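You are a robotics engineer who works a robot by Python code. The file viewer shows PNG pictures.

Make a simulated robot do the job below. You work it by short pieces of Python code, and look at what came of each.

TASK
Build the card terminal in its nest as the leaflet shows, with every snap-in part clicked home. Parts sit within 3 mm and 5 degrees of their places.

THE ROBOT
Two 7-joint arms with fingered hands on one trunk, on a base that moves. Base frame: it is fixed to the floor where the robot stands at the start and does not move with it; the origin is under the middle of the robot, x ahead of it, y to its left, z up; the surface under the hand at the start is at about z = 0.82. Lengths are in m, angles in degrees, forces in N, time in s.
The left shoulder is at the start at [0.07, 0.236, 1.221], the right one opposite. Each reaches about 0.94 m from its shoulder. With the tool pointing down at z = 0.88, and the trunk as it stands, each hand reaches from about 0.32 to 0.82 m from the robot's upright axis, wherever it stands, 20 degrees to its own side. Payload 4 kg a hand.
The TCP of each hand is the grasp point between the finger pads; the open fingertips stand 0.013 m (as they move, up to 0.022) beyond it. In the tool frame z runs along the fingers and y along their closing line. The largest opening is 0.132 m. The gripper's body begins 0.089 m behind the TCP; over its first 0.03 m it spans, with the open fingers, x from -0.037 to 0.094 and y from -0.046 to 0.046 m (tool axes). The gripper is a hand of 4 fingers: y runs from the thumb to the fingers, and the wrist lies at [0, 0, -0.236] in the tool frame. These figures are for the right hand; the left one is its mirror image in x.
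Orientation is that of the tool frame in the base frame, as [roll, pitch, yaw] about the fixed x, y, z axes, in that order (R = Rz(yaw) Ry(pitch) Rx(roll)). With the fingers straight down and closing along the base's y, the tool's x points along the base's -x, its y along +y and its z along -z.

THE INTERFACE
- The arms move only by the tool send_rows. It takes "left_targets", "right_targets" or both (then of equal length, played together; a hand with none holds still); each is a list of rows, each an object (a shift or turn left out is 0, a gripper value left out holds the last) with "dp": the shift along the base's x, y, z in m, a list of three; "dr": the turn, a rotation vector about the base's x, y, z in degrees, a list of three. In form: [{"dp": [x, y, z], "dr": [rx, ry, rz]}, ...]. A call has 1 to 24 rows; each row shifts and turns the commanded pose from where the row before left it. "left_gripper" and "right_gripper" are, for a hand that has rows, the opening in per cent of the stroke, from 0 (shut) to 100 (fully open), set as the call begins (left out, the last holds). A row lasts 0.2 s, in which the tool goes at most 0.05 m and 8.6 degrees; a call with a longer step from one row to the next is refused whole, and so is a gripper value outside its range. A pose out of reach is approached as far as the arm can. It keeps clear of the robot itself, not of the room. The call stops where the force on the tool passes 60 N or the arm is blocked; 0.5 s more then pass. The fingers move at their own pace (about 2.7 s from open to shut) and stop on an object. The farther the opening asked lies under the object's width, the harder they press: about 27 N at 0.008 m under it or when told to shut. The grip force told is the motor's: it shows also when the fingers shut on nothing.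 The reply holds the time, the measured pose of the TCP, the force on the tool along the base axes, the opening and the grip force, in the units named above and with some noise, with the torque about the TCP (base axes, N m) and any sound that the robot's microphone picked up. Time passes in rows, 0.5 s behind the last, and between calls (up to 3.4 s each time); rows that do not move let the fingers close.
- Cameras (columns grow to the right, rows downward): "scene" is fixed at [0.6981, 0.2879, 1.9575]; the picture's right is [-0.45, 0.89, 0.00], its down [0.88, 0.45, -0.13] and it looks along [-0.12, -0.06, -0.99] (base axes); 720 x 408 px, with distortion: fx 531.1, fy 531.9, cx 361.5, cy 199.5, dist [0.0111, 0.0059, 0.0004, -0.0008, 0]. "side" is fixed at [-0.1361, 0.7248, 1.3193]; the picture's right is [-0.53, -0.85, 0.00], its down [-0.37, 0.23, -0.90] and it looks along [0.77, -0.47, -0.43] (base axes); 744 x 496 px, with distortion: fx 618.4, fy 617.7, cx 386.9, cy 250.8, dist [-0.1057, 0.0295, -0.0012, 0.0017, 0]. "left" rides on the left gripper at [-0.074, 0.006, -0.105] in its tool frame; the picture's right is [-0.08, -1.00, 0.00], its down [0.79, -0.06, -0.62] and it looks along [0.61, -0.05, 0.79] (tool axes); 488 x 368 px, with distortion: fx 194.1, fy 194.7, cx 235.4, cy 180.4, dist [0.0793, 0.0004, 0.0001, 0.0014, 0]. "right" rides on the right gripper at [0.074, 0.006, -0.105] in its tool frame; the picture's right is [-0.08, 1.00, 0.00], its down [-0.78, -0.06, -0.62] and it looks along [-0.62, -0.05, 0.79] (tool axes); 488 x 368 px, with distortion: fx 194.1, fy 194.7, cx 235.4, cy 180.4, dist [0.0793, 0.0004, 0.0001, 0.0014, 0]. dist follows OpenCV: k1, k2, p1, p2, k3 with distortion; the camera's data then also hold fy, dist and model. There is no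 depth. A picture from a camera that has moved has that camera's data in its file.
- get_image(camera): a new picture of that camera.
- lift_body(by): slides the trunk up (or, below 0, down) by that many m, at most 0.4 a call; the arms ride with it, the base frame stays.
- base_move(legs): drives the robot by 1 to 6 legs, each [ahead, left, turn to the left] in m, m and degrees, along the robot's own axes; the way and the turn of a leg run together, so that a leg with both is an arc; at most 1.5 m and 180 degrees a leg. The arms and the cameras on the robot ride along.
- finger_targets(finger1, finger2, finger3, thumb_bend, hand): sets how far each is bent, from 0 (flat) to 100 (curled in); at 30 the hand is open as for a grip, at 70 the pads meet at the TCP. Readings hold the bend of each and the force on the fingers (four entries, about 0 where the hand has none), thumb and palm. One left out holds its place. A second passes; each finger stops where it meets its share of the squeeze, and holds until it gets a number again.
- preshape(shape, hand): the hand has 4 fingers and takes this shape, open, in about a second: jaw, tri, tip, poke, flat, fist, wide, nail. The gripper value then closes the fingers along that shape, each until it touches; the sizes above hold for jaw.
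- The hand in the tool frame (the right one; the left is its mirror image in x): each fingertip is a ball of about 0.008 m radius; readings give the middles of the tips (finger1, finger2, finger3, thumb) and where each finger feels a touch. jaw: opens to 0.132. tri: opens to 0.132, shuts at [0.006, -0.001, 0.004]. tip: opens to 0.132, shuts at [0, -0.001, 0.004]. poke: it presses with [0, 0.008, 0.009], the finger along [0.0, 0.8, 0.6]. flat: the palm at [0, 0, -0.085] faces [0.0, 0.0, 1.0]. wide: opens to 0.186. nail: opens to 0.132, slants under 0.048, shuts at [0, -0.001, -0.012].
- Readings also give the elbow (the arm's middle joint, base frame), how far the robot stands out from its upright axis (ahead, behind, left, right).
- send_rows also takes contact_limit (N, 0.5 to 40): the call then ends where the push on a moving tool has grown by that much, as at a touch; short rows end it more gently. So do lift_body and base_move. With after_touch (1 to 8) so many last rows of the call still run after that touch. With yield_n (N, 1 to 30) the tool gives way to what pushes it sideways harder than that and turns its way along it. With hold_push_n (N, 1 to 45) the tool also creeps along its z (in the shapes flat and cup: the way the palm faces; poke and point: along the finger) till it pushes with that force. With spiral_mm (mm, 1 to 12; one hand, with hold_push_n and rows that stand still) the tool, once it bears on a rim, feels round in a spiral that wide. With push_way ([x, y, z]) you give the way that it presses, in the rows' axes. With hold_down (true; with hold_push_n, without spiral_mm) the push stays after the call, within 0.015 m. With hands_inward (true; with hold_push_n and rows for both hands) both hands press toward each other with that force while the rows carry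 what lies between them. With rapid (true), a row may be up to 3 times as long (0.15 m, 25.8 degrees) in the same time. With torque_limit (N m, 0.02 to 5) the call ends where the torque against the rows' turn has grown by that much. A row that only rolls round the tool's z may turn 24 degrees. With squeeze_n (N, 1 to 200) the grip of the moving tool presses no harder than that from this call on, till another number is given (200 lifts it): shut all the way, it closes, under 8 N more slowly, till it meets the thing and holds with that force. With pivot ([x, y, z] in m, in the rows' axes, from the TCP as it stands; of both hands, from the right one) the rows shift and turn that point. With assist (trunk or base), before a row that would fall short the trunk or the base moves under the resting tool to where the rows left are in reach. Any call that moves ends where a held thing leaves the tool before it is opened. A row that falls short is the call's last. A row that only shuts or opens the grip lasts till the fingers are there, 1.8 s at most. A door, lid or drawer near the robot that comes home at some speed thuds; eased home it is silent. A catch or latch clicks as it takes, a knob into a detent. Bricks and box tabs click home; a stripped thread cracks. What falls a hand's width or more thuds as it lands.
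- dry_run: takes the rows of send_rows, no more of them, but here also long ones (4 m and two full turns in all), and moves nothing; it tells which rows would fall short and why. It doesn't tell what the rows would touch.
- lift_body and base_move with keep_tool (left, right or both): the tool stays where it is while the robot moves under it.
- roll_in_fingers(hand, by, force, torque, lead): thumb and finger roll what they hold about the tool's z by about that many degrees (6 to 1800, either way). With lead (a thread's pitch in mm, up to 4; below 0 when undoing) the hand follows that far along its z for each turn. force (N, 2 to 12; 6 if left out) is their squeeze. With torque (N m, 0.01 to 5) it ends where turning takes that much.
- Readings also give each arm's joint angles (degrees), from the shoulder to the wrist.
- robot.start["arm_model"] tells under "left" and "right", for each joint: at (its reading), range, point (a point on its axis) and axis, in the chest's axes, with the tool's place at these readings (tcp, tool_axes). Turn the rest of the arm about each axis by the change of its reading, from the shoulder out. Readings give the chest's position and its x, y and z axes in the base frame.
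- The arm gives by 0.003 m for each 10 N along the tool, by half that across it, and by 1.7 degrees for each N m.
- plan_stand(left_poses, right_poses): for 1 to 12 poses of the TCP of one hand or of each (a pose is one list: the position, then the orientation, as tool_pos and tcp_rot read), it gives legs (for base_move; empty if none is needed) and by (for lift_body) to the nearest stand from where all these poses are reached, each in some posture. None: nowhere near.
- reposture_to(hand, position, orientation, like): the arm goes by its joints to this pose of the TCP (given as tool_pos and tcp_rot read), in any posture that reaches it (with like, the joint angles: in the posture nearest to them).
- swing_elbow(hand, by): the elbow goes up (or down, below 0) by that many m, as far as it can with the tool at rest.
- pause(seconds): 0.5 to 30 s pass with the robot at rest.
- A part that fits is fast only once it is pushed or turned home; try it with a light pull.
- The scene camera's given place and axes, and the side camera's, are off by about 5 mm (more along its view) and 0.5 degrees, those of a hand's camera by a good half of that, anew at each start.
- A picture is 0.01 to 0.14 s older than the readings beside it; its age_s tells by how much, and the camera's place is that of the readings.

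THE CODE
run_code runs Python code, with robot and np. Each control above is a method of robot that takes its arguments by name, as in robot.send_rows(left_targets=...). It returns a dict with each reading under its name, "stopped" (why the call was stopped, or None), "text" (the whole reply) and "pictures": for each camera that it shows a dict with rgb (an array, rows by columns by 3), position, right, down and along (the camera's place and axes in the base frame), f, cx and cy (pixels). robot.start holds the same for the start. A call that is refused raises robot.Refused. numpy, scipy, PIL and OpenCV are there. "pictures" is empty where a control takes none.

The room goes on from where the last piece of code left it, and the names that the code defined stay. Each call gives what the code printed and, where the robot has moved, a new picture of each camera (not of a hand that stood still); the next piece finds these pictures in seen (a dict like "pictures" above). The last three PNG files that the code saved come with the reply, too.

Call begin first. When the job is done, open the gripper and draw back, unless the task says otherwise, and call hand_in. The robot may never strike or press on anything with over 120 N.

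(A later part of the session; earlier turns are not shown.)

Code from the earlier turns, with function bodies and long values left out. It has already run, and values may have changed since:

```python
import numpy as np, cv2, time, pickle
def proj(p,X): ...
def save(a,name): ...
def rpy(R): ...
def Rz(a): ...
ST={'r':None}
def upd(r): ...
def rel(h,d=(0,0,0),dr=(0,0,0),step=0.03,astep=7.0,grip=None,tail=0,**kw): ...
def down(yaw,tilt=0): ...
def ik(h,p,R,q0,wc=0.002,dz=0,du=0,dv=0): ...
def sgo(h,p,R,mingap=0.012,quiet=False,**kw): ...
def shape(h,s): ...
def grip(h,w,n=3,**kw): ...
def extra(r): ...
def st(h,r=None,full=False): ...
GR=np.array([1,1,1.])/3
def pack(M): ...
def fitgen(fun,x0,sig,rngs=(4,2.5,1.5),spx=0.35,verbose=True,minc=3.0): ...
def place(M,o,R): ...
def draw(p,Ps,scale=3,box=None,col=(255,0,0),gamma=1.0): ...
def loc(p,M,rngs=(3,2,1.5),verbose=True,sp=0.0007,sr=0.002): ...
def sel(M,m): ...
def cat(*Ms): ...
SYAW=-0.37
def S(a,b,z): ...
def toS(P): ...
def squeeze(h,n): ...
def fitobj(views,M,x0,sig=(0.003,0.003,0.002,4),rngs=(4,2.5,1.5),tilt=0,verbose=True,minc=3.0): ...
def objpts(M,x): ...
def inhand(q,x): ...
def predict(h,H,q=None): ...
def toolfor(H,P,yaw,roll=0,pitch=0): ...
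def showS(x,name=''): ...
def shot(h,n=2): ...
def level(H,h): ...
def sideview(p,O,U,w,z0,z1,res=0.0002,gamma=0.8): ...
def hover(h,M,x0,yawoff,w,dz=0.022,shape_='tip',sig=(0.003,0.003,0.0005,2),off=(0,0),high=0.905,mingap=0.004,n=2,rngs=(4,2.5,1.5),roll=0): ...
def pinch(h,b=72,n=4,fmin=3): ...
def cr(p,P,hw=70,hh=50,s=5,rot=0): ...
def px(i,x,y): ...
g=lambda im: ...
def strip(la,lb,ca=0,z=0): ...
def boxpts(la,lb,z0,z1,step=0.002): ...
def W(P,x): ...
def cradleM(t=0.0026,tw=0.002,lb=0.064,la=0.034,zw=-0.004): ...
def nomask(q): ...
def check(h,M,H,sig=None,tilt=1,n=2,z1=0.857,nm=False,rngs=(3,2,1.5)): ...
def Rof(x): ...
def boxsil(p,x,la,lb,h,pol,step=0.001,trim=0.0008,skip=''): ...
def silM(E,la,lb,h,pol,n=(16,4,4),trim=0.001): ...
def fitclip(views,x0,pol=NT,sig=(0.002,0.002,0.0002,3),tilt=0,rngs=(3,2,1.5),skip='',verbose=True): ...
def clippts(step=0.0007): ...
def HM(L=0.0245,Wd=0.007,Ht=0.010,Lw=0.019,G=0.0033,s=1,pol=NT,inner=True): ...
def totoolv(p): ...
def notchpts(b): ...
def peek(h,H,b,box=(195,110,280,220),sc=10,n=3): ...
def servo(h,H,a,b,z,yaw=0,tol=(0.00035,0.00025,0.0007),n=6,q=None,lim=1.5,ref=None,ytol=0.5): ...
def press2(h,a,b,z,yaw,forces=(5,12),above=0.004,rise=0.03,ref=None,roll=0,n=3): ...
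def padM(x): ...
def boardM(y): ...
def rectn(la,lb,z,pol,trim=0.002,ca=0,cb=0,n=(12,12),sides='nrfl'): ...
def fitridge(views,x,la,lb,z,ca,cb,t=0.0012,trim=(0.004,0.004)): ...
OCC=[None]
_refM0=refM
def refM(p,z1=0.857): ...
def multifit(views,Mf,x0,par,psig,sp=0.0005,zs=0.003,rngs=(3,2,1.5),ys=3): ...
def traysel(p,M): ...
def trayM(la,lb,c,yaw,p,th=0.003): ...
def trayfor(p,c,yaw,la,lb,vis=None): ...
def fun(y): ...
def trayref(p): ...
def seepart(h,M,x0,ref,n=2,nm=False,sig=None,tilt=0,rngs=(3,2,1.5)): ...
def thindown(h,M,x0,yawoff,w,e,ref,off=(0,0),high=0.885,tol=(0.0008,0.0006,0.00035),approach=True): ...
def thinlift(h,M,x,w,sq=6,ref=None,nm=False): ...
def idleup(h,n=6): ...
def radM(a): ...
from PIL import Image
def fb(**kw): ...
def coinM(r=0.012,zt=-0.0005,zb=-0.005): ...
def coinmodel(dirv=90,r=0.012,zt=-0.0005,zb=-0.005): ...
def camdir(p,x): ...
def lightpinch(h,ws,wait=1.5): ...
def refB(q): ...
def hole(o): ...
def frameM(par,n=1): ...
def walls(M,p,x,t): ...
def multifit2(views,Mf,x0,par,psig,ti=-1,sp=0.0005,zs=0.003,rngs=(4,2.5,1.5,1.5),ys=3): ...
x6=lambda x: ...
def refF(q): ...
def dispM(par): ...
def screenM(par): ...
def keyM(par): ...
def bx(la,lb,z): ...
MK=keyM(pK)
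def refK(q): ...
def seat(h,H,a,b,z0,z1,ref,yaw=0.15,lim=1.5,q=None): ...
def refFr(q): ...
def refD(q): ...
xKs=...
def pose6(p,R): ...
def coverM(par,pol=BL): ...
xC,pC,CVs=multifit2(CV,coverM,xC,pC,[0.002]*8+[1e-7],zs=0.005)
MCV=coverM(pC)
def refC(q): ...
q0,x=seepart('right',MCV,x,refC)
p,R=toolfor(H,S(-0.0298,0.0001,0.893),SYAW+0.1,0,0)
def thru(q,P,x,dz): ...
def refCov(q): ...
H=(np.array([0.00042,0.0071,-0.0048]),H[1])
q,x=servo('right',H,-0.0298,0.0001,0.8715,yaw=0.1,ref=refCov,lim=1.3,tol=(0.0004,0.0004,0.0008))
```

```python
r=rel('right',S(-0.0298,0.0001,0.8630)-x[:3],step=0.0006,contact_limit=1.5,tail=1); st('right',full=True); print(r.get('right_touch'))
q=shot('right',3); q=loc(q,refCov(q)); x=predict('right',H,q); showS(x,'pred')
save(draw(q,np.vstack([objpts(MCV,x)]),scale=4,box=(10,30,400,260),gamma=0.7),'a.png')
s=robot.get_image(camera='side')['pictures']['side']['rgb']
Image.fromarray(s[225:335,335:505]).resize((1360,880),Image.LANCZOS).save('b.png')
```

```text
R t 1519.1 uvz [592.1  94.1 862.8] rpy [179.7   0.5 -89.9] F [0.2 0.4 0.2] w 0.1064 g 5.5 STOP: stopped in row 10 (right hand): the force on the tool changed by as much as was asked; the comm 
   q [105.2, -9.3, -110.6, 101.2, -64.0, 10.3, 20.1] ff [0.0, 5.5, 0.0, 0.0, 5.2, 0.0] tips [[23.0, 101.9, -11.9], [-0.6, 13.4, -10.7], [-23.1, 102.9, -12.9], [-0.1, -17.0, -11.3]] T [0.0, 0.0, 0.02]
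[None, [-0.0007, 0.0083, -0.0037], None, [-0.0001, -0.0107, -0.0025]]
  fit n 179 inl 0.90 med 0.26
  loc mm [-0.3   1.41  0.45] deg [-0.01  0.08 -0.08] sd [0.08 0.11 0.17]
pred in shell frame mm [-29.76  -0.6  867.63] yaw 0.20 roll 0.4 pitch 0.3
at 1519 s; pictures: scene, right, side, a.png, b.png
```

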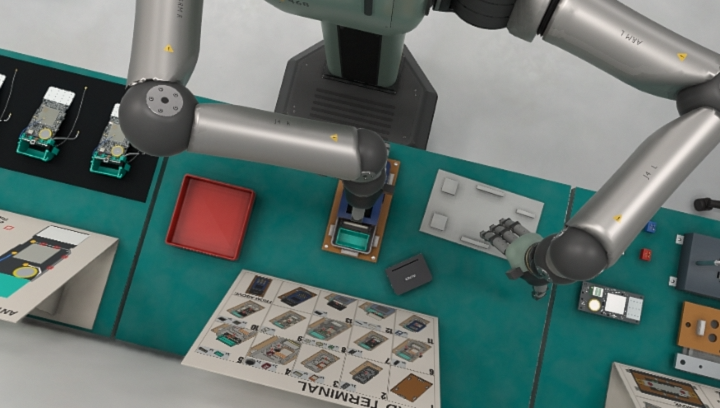

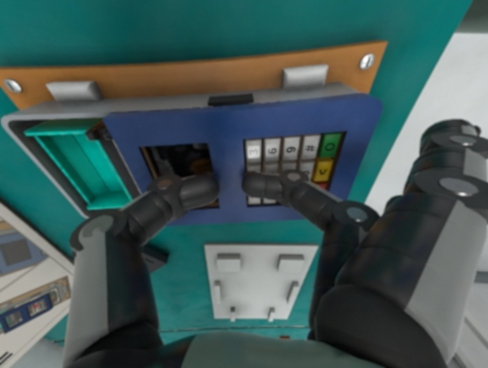

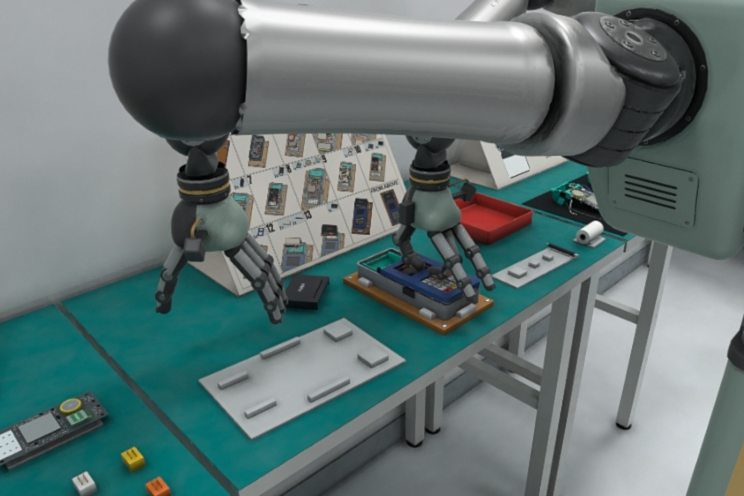

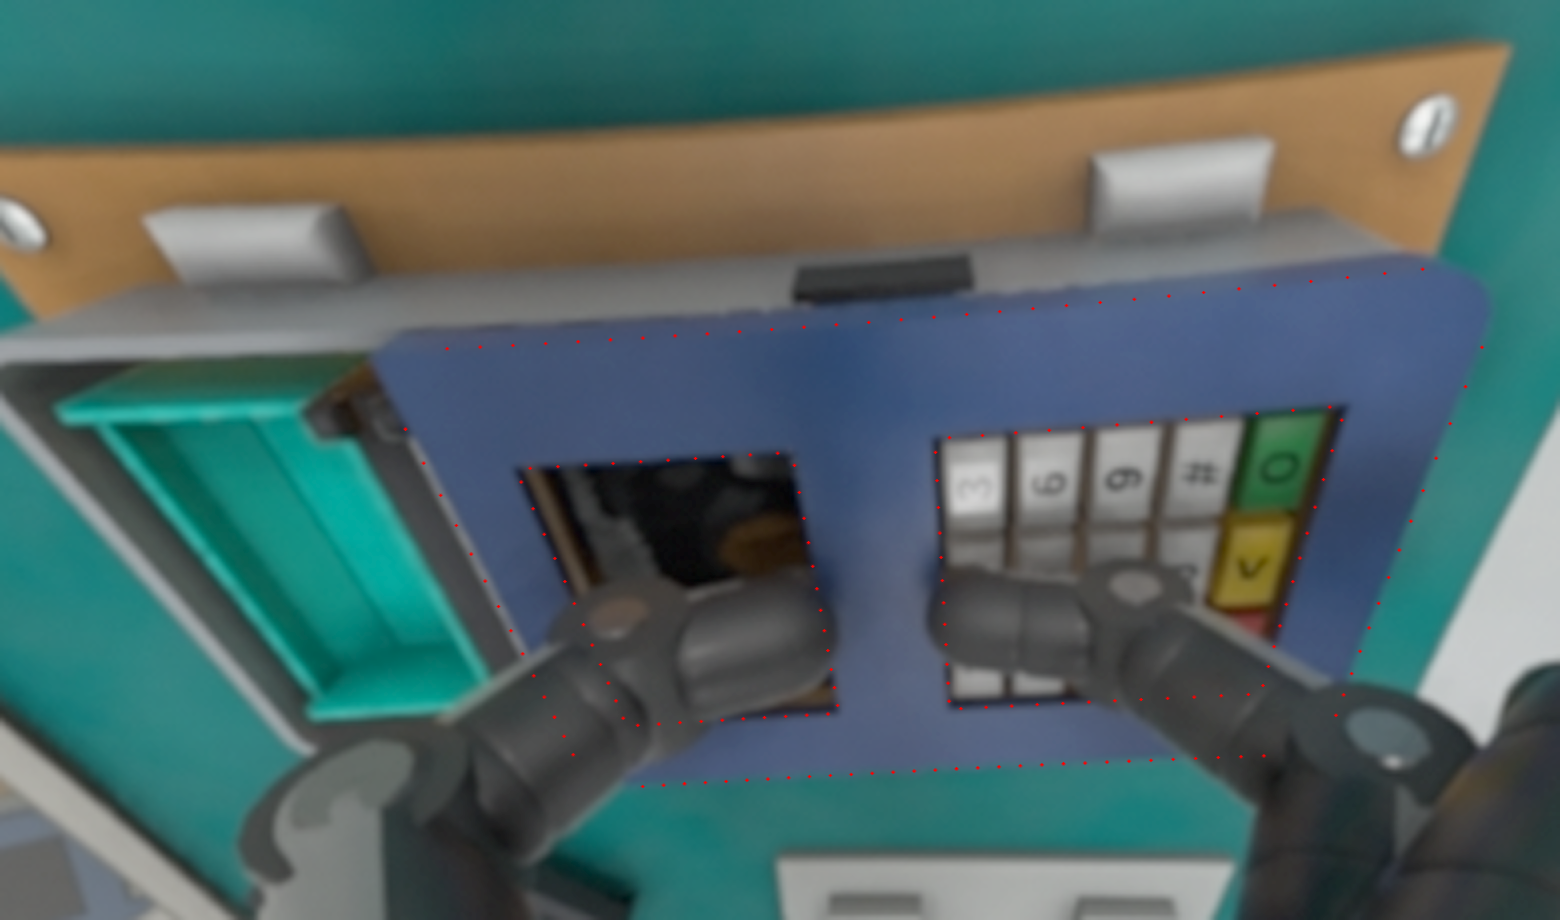

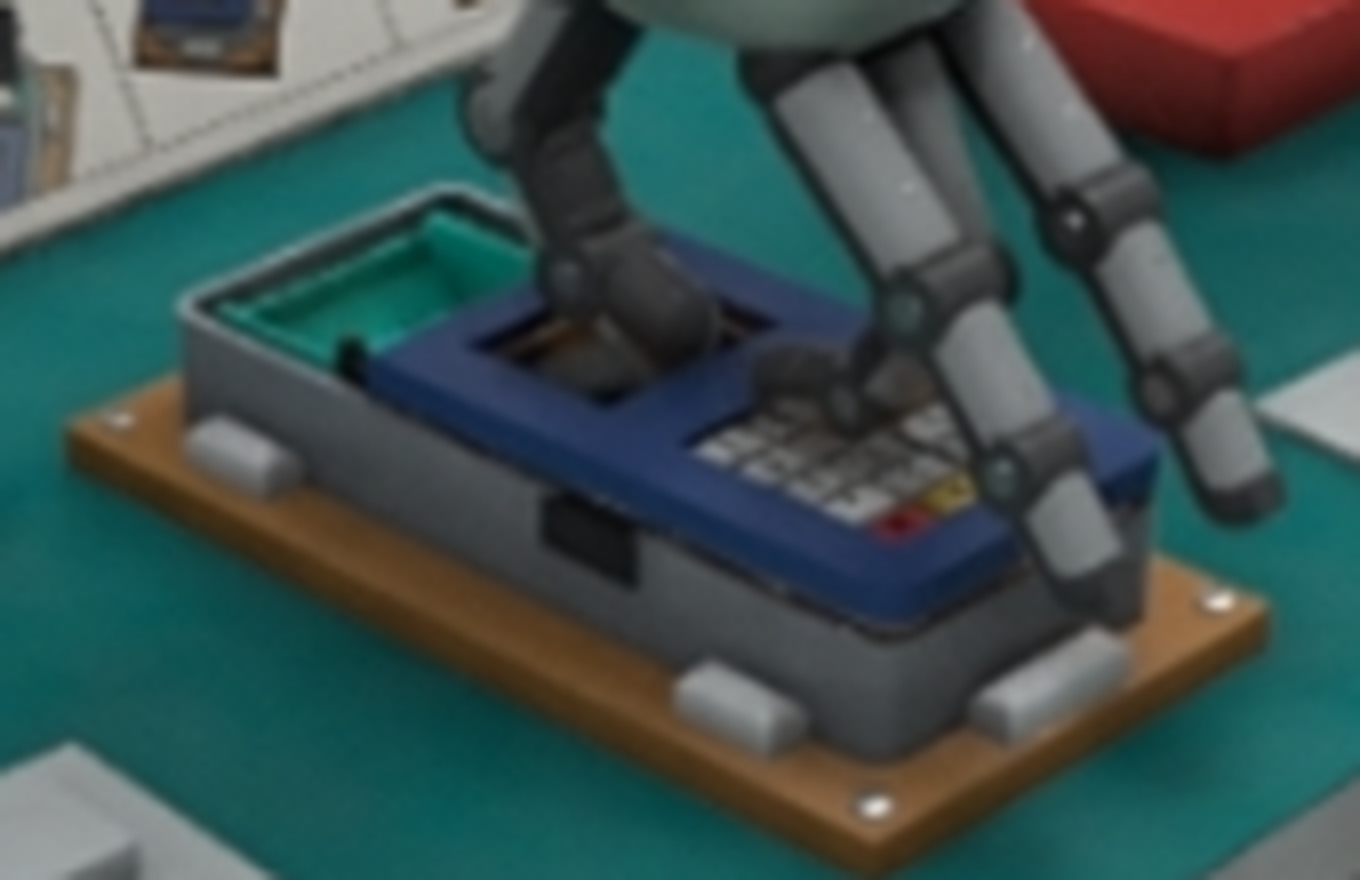

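```python
q,x=servo('right',H,-0.0298,0.0001,0.8679,yaw=0.1,ref=refCov,lim=1.5,tol=(0.00025,0.00025,0.0005),q=q,n=8)
e=toS(x[:3])-[-0.0298,0.0001,0.8679]
if np.abs(e[:2]).max()<0.00035:
    grip('right',0.022,n=4); st('right',full=True); squeeze('right',200)
    rel('right',[0,0,0.008],step=0.002); OCC[0]=None
    q=shot('right',3); H0=H; xs_=np.r_[S(-0.0298,0.0001,0.8635),SYAW,0,0]; H=inhand(q,xs_); q=loc(q,refCov(q)); H=inhand(q,xs_)
    MCV2=coverM(pC,pol=np.array([-0.5,-0.3,0.8]))
    x=fitobj([q],MCV2,xs_,sig=(0.002,0.002,0.003,2),tilt=3); showS(x,'cover')
    save(draw(q,np.vstack([objpts(MCV,x)]),scale=4,box=(10,30,400,260),gamma=0.7),'a.png')
    s=robot.get_image(camera='side')['pictures']['side']['rgb']
    Image.fromarray(s[225:335,335:505]).resize((1360,880),Image.LANCZOS).save('b.png')
```

```text
err mm [ 0.04 -0.7  -0.27] dyaw -0.10 read-seen [ 0.6 -1.   0. ]
  err mm [-0.16 -0.23 -0.53] dyaw -0.31 read-seen [-0.4 -0.  -1.3]
  err mm [0.11 1.01 0.2 ] dyaw -0.08 read-seen [ 0.5 -1.3 -0.6]
  err mm [ 0.03 -0.36  0.39] dyaw -0.05 read-seen [ 0.9 -0.7  0.1]
  err mm [-0.   -0.19  0.31] dyaw -0.07 read-seen [ 0.8 -0.9  0. ]
R t 1523.7 uvz [590.9  95.8 862.7] rpy [179.7   0.5 -89.9] F [-0.   0.8  0.7] w 0.0216 g 0.1  
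   q [105.2, -9.5, -110.5, 100.9, -64.0, 10.4, 20.0] ff [0.0, 0.2, 0.0, 0.0, 0.0, 0.0] tips [[23.1, 103.1, -12.9], [-0.2, 19.2, -10.3], [-23.2, 101.3, -10.2], [-0.1, -21.3, -12.5]] T [0.0, 0.0, -0.01]
  fit n 198 inl 0.97 med 0.18
  loc mm [-1.05  1.17  0.58] deg [-0.01  0.12 -0.18] sd [0.08 0.1  0.17]
  fit n 98 inl 0.81 med 0.23
  obj mm [584.47  95.64 863.74] yaw,roll,pitch [-0.1  -0.35  0.2 ] sd [0.17 0.2  0.28] [0.2  0.91 0.38]
cover in shell frame mm [-29.74   0.35 863.74] yaw 0.27 roll -0.3 pitch 0.2
at 1525 s; pictures: scene, right, side, a.png, b.png
```

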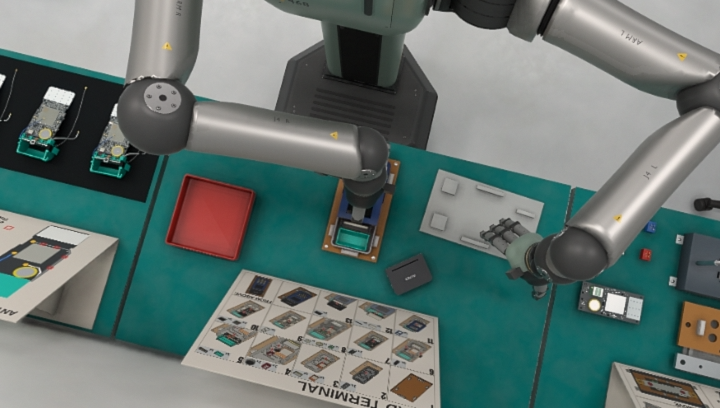

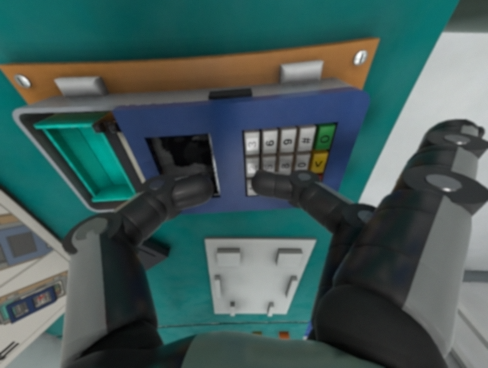

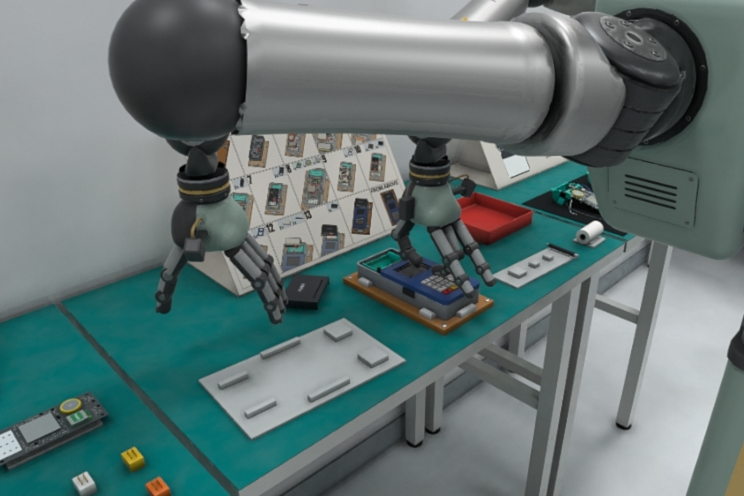

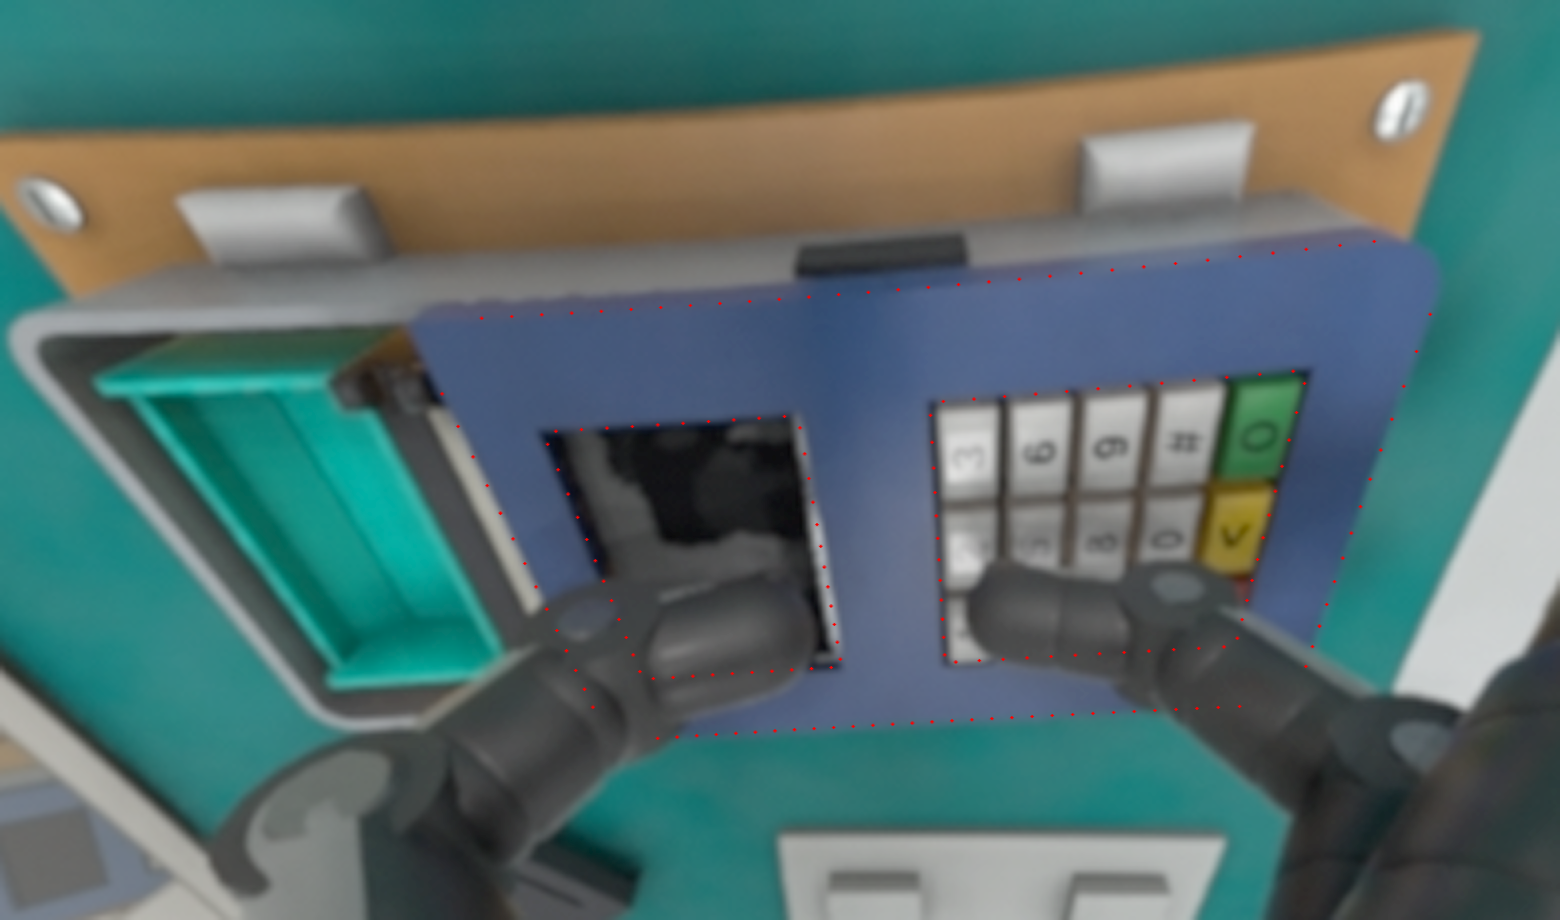

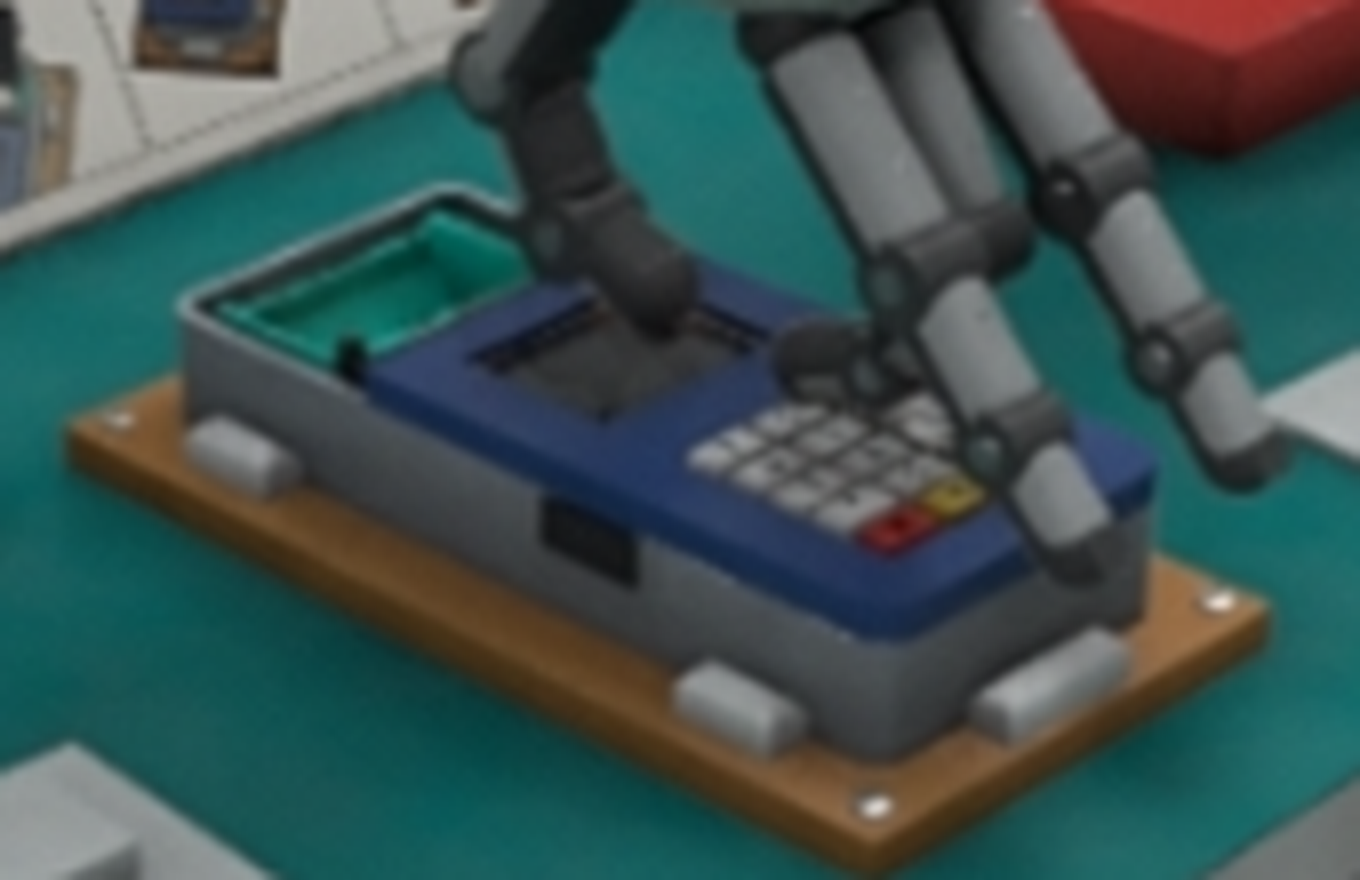

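```python
xCs=np.r_[S(-0.02975,0.0001,0.8636),SYAW+0.15,0,0]
def refTop(q):
    K=place(MK,xKs[:3],Rz(xKs[3])); R0=_refM0(q); ok2=np.ones(len(R0[0]),bool)
    for dz in (0,-0.004,-0.007):
        I=thru(q,R0[0],xCs,dz); ok2&=(np.abs(I[:,0])>pC[0]/2+0.0018)|(np.abs(I[:,1])>pC[1]/2+0.0018)
    return cat(sel(R0,ok2),K)
rel('right',[0,0,0.035],step=0.01); shape('right','poke'); upd(robot.pause(seconds=1.5))
hd=press2('right',-0.0213,0.0,0.8637,270,forces=(8,15,22),ref=refTop)
```

```text
over, err [0.5 0.4 0.1]
R t 1533.0 uvz [593.6  94.4 878.3] rpy [-179.7    0.1  -90.1] F [0.9 0.7 2.8] w 0.0 g 0.1 STOP: stopped in row 8 (right hand): the force on the tool changed by as much as was asked; the comma ['heard: snap']
   thumb low point (seen) [-20.6  -0.3 865. ] touch [None, None, None, [0.0014, 0.0031, 0.0145]] heard ['heard: snap']
at 1534 s; pictures: scene, right, side
```

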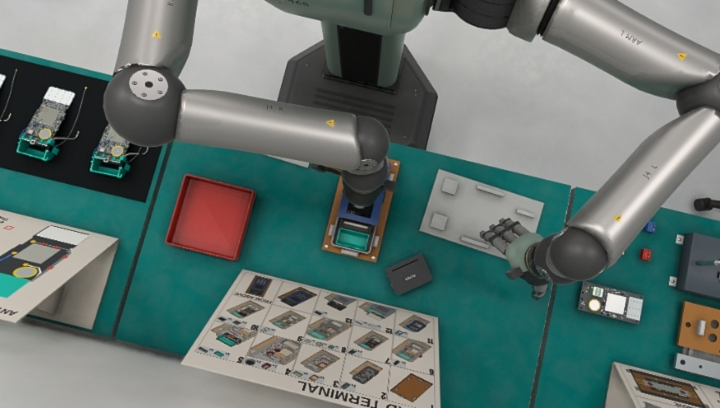

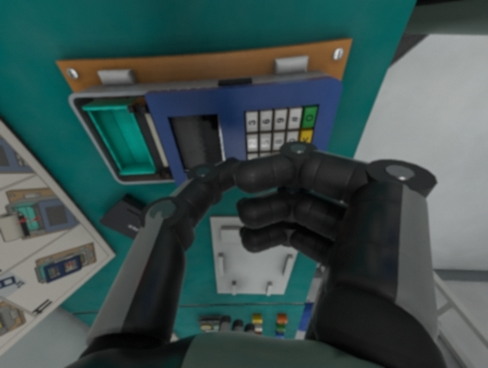

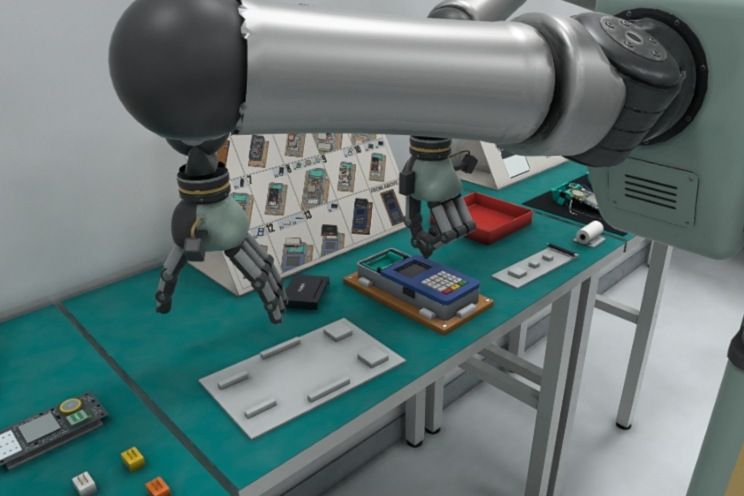

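```python
rel('right',[0,0,0.02]); shape('right','jaw')
sgo('right',[0.63,-0.15,0.925],down(215),astep=8,quiet=True); sgo('right',[0.64,-0.58,0.925],down(170),astep=8); 
upd(robot.base_move(legs=[[-0.10,0,0]])); print(ST['r']['stopped'],ST['r']['robot x, y, heading'],extra(ST['r']))
upd(robot.lift_body(by=0.10)); print(ST['r']['stopped'],ST['r']['trunk travel left (down, up)'])
st('left',full=True); st('right')
q0=np.array(ST['r']['left_joint angles'])
for nm,p,R in [('roll',[0.516,-0.286,0.848],down(0)),('roller',[0.523,-0.197,0.833],down(0)),('roller2',[0.523,-0.197,0.833],down(-180)),('seat',S(0.076,0,0.86),down(0)),('seat2',S(0.049,0,0.86),down(-90)),('lid',[0.733,0.225,0.83],down(37))]:
    o=ik('left',np.array(p),R,q0); print(nm,np.round(o[0]).tolist(),round(o[1],4),round(o[2],1))
```

```text
R t 1541.7 uvz [ 642.7 -579.6  923.5] rpy [-179.9    0.1  170. ] F [-0.3 -0.8  0.1] w 0.1316 g 0.1  
None [0.1187, 0.0085, 13.1] []
None [-0.793, 0.147]
L t 1545.3 uvz [ 563.7  411.  1015.2] rpy [-179.8    0.   -45. ] F [ 0.   0.  -0.1] w 0.131 g 0.1  
   q [118.7, 72.7, -121.8, 110.2, -83.0, 6.0, -9.4] ff [0.1, 0.0, 0.0, 0.0, 0.1, 0.0] tips [[-23.1, 74.1, 5.3], [-0.4, 73.9, 5.0], [22.5, 73.4, 5.6], [0.1, -74.9, 3.5]] T [-0.02, -0.01, -0.02]
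R t 1545.3 uvz [ 540.2 -579.7 1022.4] rpy [-179.9    0.1  170. ] F [ 0.1 -0.6 -0.2] w 0.1316 g 0.0  
roll [63.0, -23.0, -86.0, 56.0, -79.0, -28.0, 74.0] 0.0304 0.0
roller [80.0, -20.0, -111.0, 67.0, -70.0, -3.0, 89.0] 0.0001 3.1
roller2 [80.0, -20.0, -112.0, 68.0, -70.0, -2.0, -91.0] 0.0001 3.0
seat [89.0, 18.0, -116.0, 77.0, -64.0, 5.0, 61.0] 0.0 20.0
seat2 [90.0, 20.0, -116.0, 84.0, -64.0, 2.0, -25.0] 0.0 20.5
lid [83.0, 27.0, -112.0, 63.0, -65.0, 5.0, 76.0] 0.0 19.4
at 1545 s; pictures: scene, right, left, side
```

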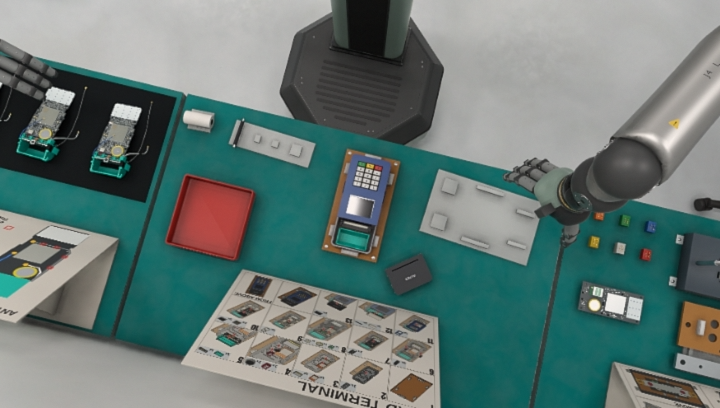

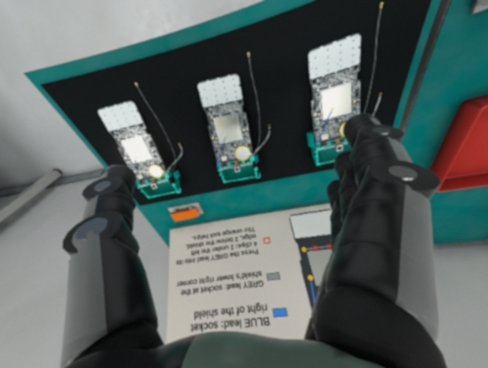

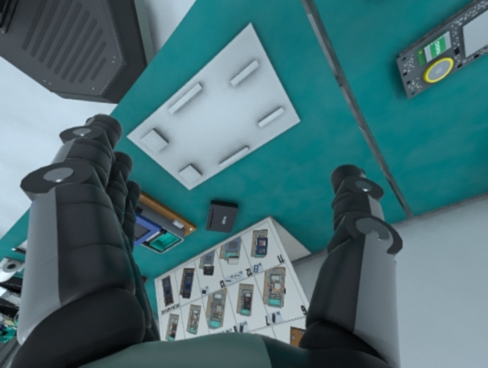

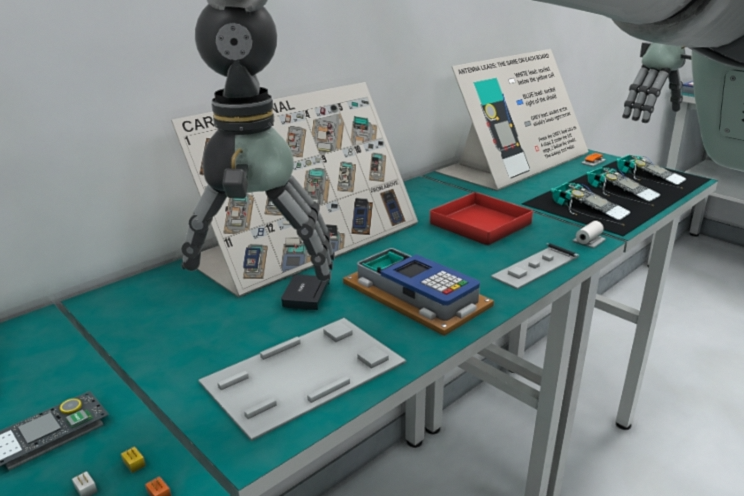

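```python
for nm,p,R in [('roll',[0.516,-0.286,0.848],down(0)),('roll hi',[0.516,-0.286,0.90],down(0)),('roller',[0.523,-0.197,0.833],down(0)),('seat',S(0.076,0,0.86),down(0)),('seat2',S(0.049,0,0.86),down(-90)),('lid',[0.733,0.225,0.83],down(37))]:
    o=ik('left',np.array(p),R,q0,dv=-0.12); print(nm,np.round(o[0]).tolist(),round(o[1],4),round(o[2],1))
upd(robot.base_move(legs=[[0,-0.12,0]])); print(ST['r']['stopped'],ST['r']['robot x, y, heading'],extra(ST['r']))
sgo('left',[0.56,0.0,0.93],down(-20),astep=8,quiet=True)
LV=[]
for (u,v,z,yaw) in [(0.535,-0.20,0.895,0),(0.575,-0.245,0.885,0),(0.52,-0.286,0.895,0),(0.52,-0.275,0.895,-90),(0.52,-0.235,0.885,-90),(0.52,-0.195,0.870,-90)]:
    sgo('left',[u,v,z],down(yaw),astep=8,quiet=True); LV.append(shot('left',3))
st('left',full=True)
save(np.vstack([np.hstack([p['rgb'] for p in LV[:3]]),np.hstack([p['rgb'] for p in LV[3:]])]),'a.png')
```

```text
roll [84.0, -15.0, -113.0, 79.0, -68.0, -1.0, 95.0] 0.0 8.2
roll hi [94.0, -15.0, -113.0, 85.0, -66.0, 6.0, 100.0] 0.0 8.3
roller [85.0, -1.0, -116.0, 93.0, -65.0, -6.0, 94.0] 0.0 19.4
seat [89.0, 33.0, -115.0, 81.0, -65.0, 3.0, 49.0] 0.0 19.5
seat2 [89.0, 36.0, -115.0, 88.0, -64.0, 0.0, -38.0] 0.0 19.5
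lid [81.0, 36.0, -110.0, 57.0, -65.0, 8.0, 61.0] 0.0 19.2
None [0.1427, -0.1098, 13.2] []
L t 1559.6 uvz [ 519.8 -194.9  872.1] rpy [-179.8   -0.1  -89.9] F [-0.6  0.1 -0.5] w 0.131 g 0.0  
   q [99.5, -4.4, -124.0, 101.1, -54.0, 2.6, 13.8] ff [0.1, 0.0, 0.1, 0.0, 0.0, 0.1] tips [[-23.1, 74.1, 5.3], [-0.4, 73.9, 5.0], [22.5, 73.4, 5.6], [0.1, -74.9, 3.5]] T [0.01, 0.0, 0.0]
at 1560 s; pictures: scene, right, left, side, a.png
```

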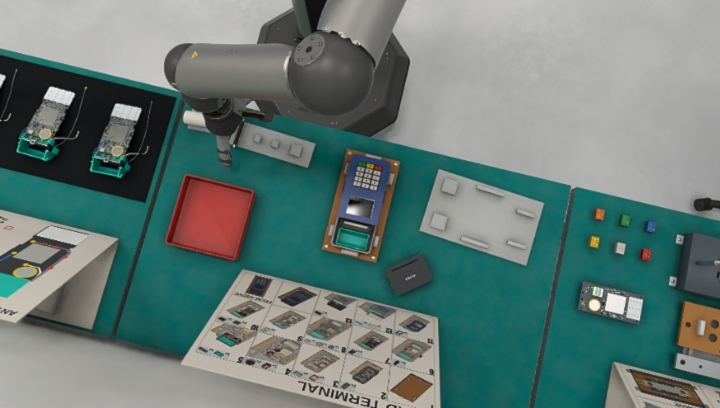

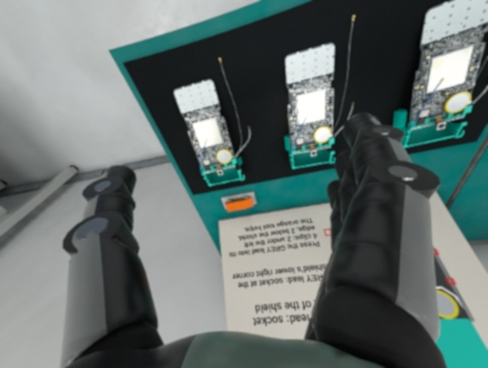

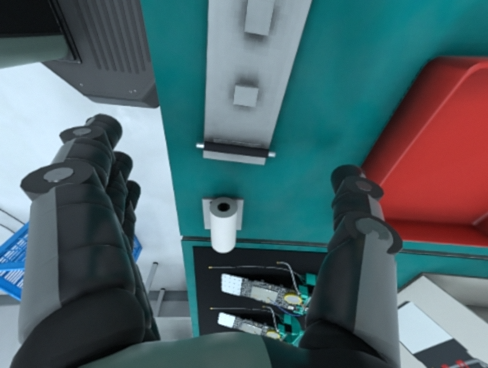

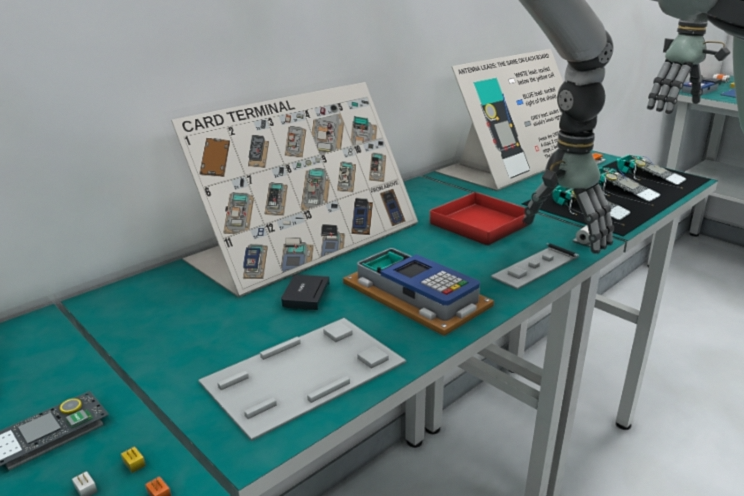

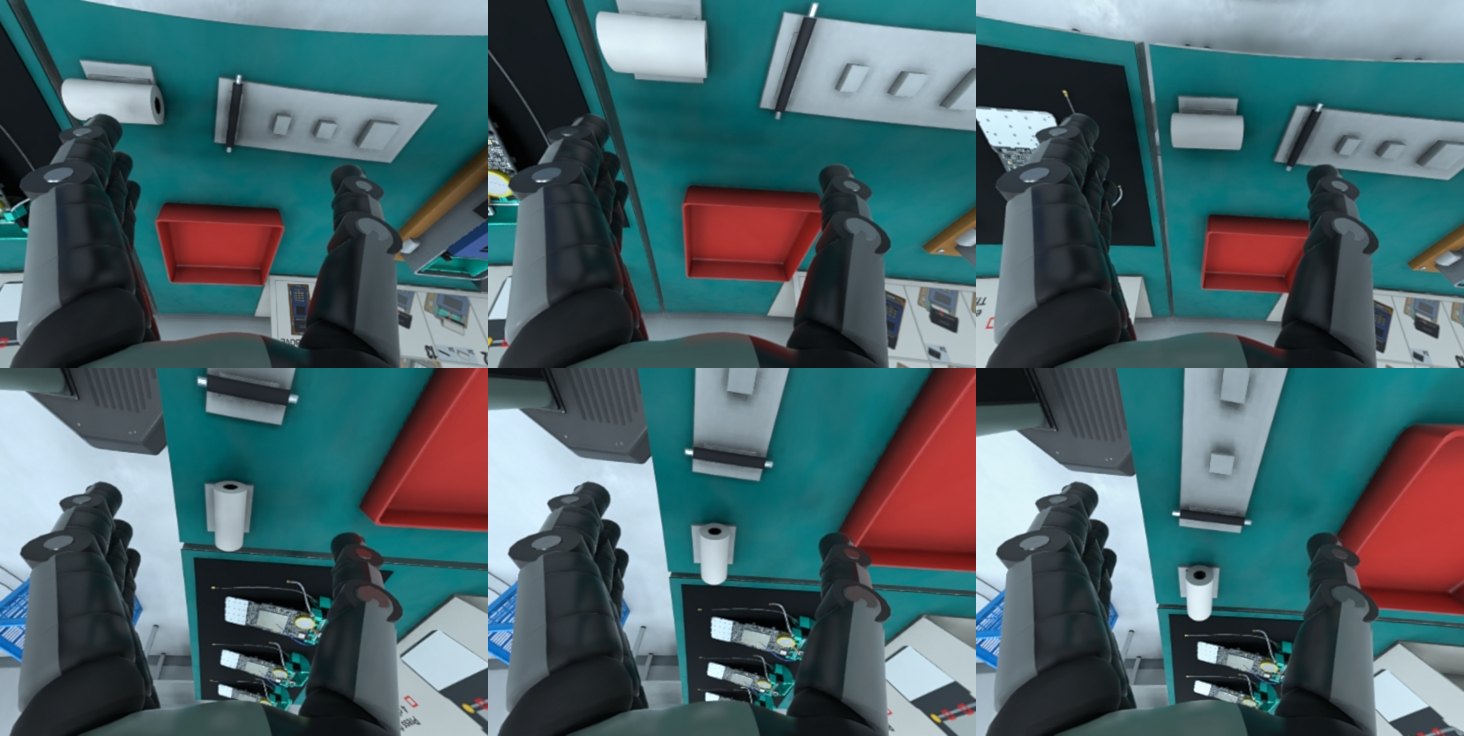

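```python
def cylM(p,x,r,y0,y1,pol,ends=(True,True),nl=14,na=9,trim=0.002,crease=True):
    C=(p['position']-np.array(x[:3]))@(Rof(x) if len(x)>4 else Rz(x[3])); D=np.hypot(C[0],C[2]); ph=np.arctan2(C[2],C[0]); al=np.arccos(r/D); o=[]
    ey=np.array([0,1.,0])
    for a in (ph-al,ph+al):
        n=np.array([np.cos(a),0,np.sin(a)])
        for y in np.linspace(y0+trim,y1-trim,nl): o.append((r*n+y*ey,ey,-n,pol))
    for s,y,e in ((-1,y0,ends[0]),(1,y1,ends[1])):
        if not e: continue
        vis=s*(C[1]-y)>0.02
        for t in np.linspace(-0.75,0.75,na):
            a=ph+t*al; n=np.array([np.cos(a),0,np.sin(a)]); T=np.array([-np.sin(a),0,np.cos(a)])
            if (not vis) or crease: o.append((r*n+y*ey,T,-s*ey,pol))
            if vis:
                a=ph+np.pi+t*al; n=np.array([np.cos(a),0,np.sin(a)]); T=np.array([-np.sin(a),0,np.cos(a)]); o.append((r*n+y*ey,T,-n,None))
    return o
def cylfit(views,Mf,x0,par,psig,sp=0.0004,xs=(0.003,0.003,0.003,3),rngs=(4,2.5,1.5)):
    n=len(views); k=len(par); x0=np.array(x0[:4],float)
    def fun(y): return [(p,)+place(pack(Mf(p,x0,y[4:4+k])),y[:3]+y[4+k+3*i:7+k+3*i],Rz(y[3])) for i,p in enumerate(views)]
    y,sd=fitgen(fun,list(x0)+list(par)+[0]*(3*n),list(xs)+list(psig)+[sp]*(3*n),rngs=rngs)
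    print('  pose',(y[:3]*1000).round(2),round(y[3],2),'par',(y[4:4+k]*1000).round(2),'sd',(sd[:3]*1000).round(2),(sd[4:4+k]*1000).round(2))
    return y[:4],y[4:4+k]
WP=np.array([0.7,0.15,0.15])
rollM=lambda p,x,par: cylM(p,x,par[0],-par[1]/2,par[1]/2,WP)
xP,pP=cylfit(LV,rollM,[0.516,-0.2865,0.8385,0],[0.0137,0.057],[0.001,0.002]); xP,pP=cylfit(LV,rollM,xP,pP,[0.001,0.002])
def rollerM(p,x,par): 
    r,L,rp,Lp=par
    return cylM(p,x,r,-L/2,L/2,-GR,ends=(False,False))+cylM(p,x,rp,L/2+0.001,Lp/2,np.array([0.8,0.1,0.1]),ends=(False,True),nl=2,na=3,trim=0.001)+cylM(p,x,rp,-Lp/2,-L/2-0.001,np.array([0.8,0.1,0.1]),ends=(True,False),nl=2,na=3,trim=0.001)
xO,pO=cylfit(LV,rollerM,[0.523,-0.197,0.836,86],[0.004,0.052,0.002,0.064],[0.001,1e-6,0.0007,0.003]); xO,pO=cylfit(LV,rollerM,xO,pO,[0.001,1e-6,0.0007,0.002])
def sheet(views,Mf,x,par,hw,hh,s,gamma=0.8):
    ims=[]
    for p in views:
        c=proj(p,np.array(x[:3])[None])[0].astype(int); c=np.clip(c,[hw,hh],[488-hw,368-hh])
        ims.append(draw(p,W(pack(Mf(p,x,par))[0],x6(x)),scale=s,box=(c[0]-hw,c[1]-hh,c[0]+hw,c[1]+hh),gamma=gamma))
    return np.hstack(ims)
save(sheet([LV[0],LV[2],LV[3]],rollM,xP,pP,55,55,5),'a.png'); save(sheet([LV[1],LV[3]],rollerM,xO,pO,62,62,6),'b.png')
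```

```text
fit n 297 inl 0.94 med 0.17
  pose [ 515.64 -287.84  838.91] 1.9 par [13.81 57.15] sd [0.19 0.29 0.47] [0.07 0.21]
  fit n 297 inl 0.95 med 0.17
  pose [ 515.64 -287.84  838.91] 1.9 par [13.8  57.15] sd [0.19 0.29 0.47] [0.07 0.21]
  fit n 136 inl 0.85 med 0.18
  pose [ 522.6  -197.55  835.11] 86.13 par [ 3.76 52.    1.75 63.22] sd [0.27 0.21 0.52] [0.07 0.   0.16 0.42]
  fit n 138 inl 0.84 med 0.19
  pose [ 522.59 -197.55  835.1 ] 86.14 par [ 3.76 52.    1.73 63.22] sd [0.27 0.21 0.52] [0.07 0.   0.16 0.41]
at 1560 s; pictures: a.png, b.png
```

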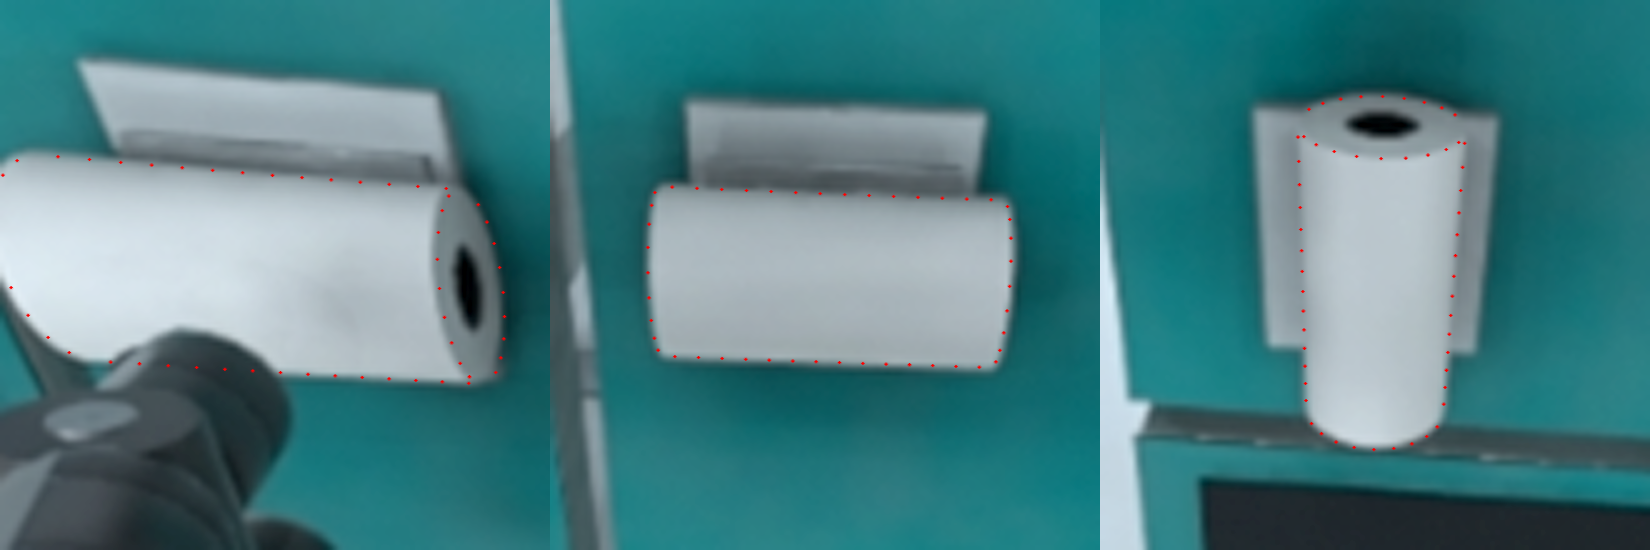

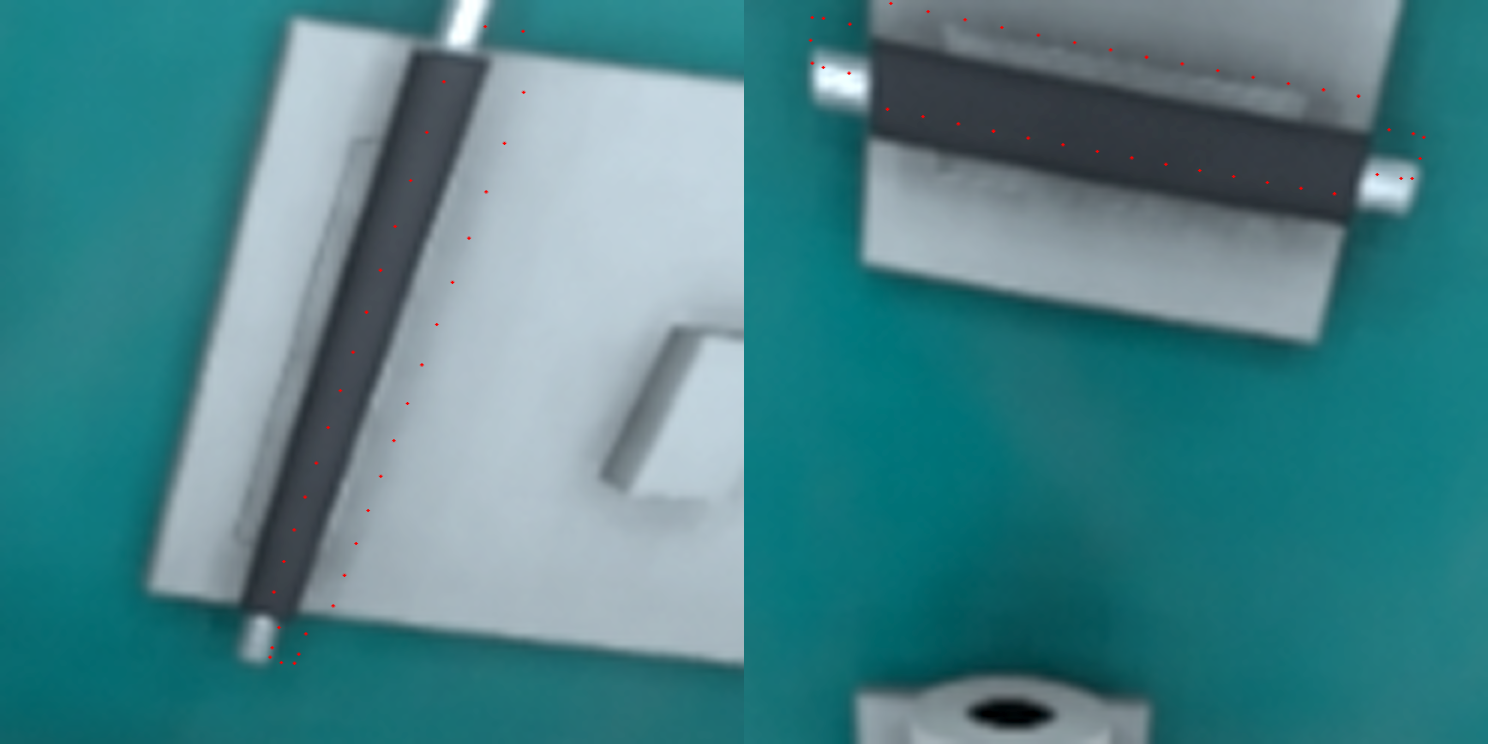

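```python
xO,pO=cylfit(LV,rollerM,[0.5225,-0.2005,0.834,86],[0.0036,0.052,0.002,0.064],[0.001,1e-6,0.0007,0.003]); xO,pO=cylfit(LV,rollerM,xO,pO,[0.001,1e-6,0.0007,0.002])
save(sheet([LV[1],LV[3]],rollerM,xO,pO,62,62,6),'b.png')
def refP(q): return place(pack(rollM(q,xP,pP)),xP[:3],Rz(xP[3]))
sgo('left',[0.52,-0.23,0.905],down(-60),quiet=True,astep=8); shape('left','nail'); grip('left',0.060,n=3)
R=down(xP[3]); sgo('left',[xP[0],xP[1],0.90],R,astep=8,quiet=True); sgo('left',[xP[0],xP[1],0.862],R,step=0.012,quiet=True)
grip('left',0.056,n=3); st('left',full=True)
q=shot('left',2); MPr=pack(rollM(q,xP,pP)); q,x=seepart('left',MPr,xP,refP,rngs=(2,1.5))
save(draw(q,objpts(MPr,x),scale=7,box=(150,105,330,235),gamma=0.9),'a.png')
```

```text
fit n 251 inl 0.91 med 0.11
  pose [ 522.87 -199.94  830.02] 86.14 par [ 3.88 52.    1.83 65.17] sd [0.22 0.18 0.48] [0.04 0.   0.1  0.32]
  fit n 251 inl 0.91 med 0.11
  pose [ 522.88 -199.93  829.9 ] 86.14 par [ 3.89 52.    1.83 65.23] sd [0.22 0.18 0.48] [0.04 0.   0.1  0.32]
L t 1568.6 uvz [ 517.1 -285.7  863.2] rpy [180.    0.1   1.9] F [-0.1 -0.3 -0.5] w 0.0554 g 0.0  
   q [86.3, -14.1, -111.4, 81.5, -68.9, -0.7, 98.2] ff [0.0, 0.1, 0.0, 0.0, 0.0, 0.1] tips [[-22.2, 102.6, -12.1], [0.6, 35.0, -4.3], [22.8, 99.0, -8.7], [0.1, -36.8, -7.0]] T [-0.03, -0.01, 0.02]
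   part [ 515.68 -287.83  838.91] yaw 2.00 in tool [-1.38  1.84 24.07] read-seen [0.1 0.2 0.2]
at 1569 s; pictures: scene, left, side, b.png, a.png
```

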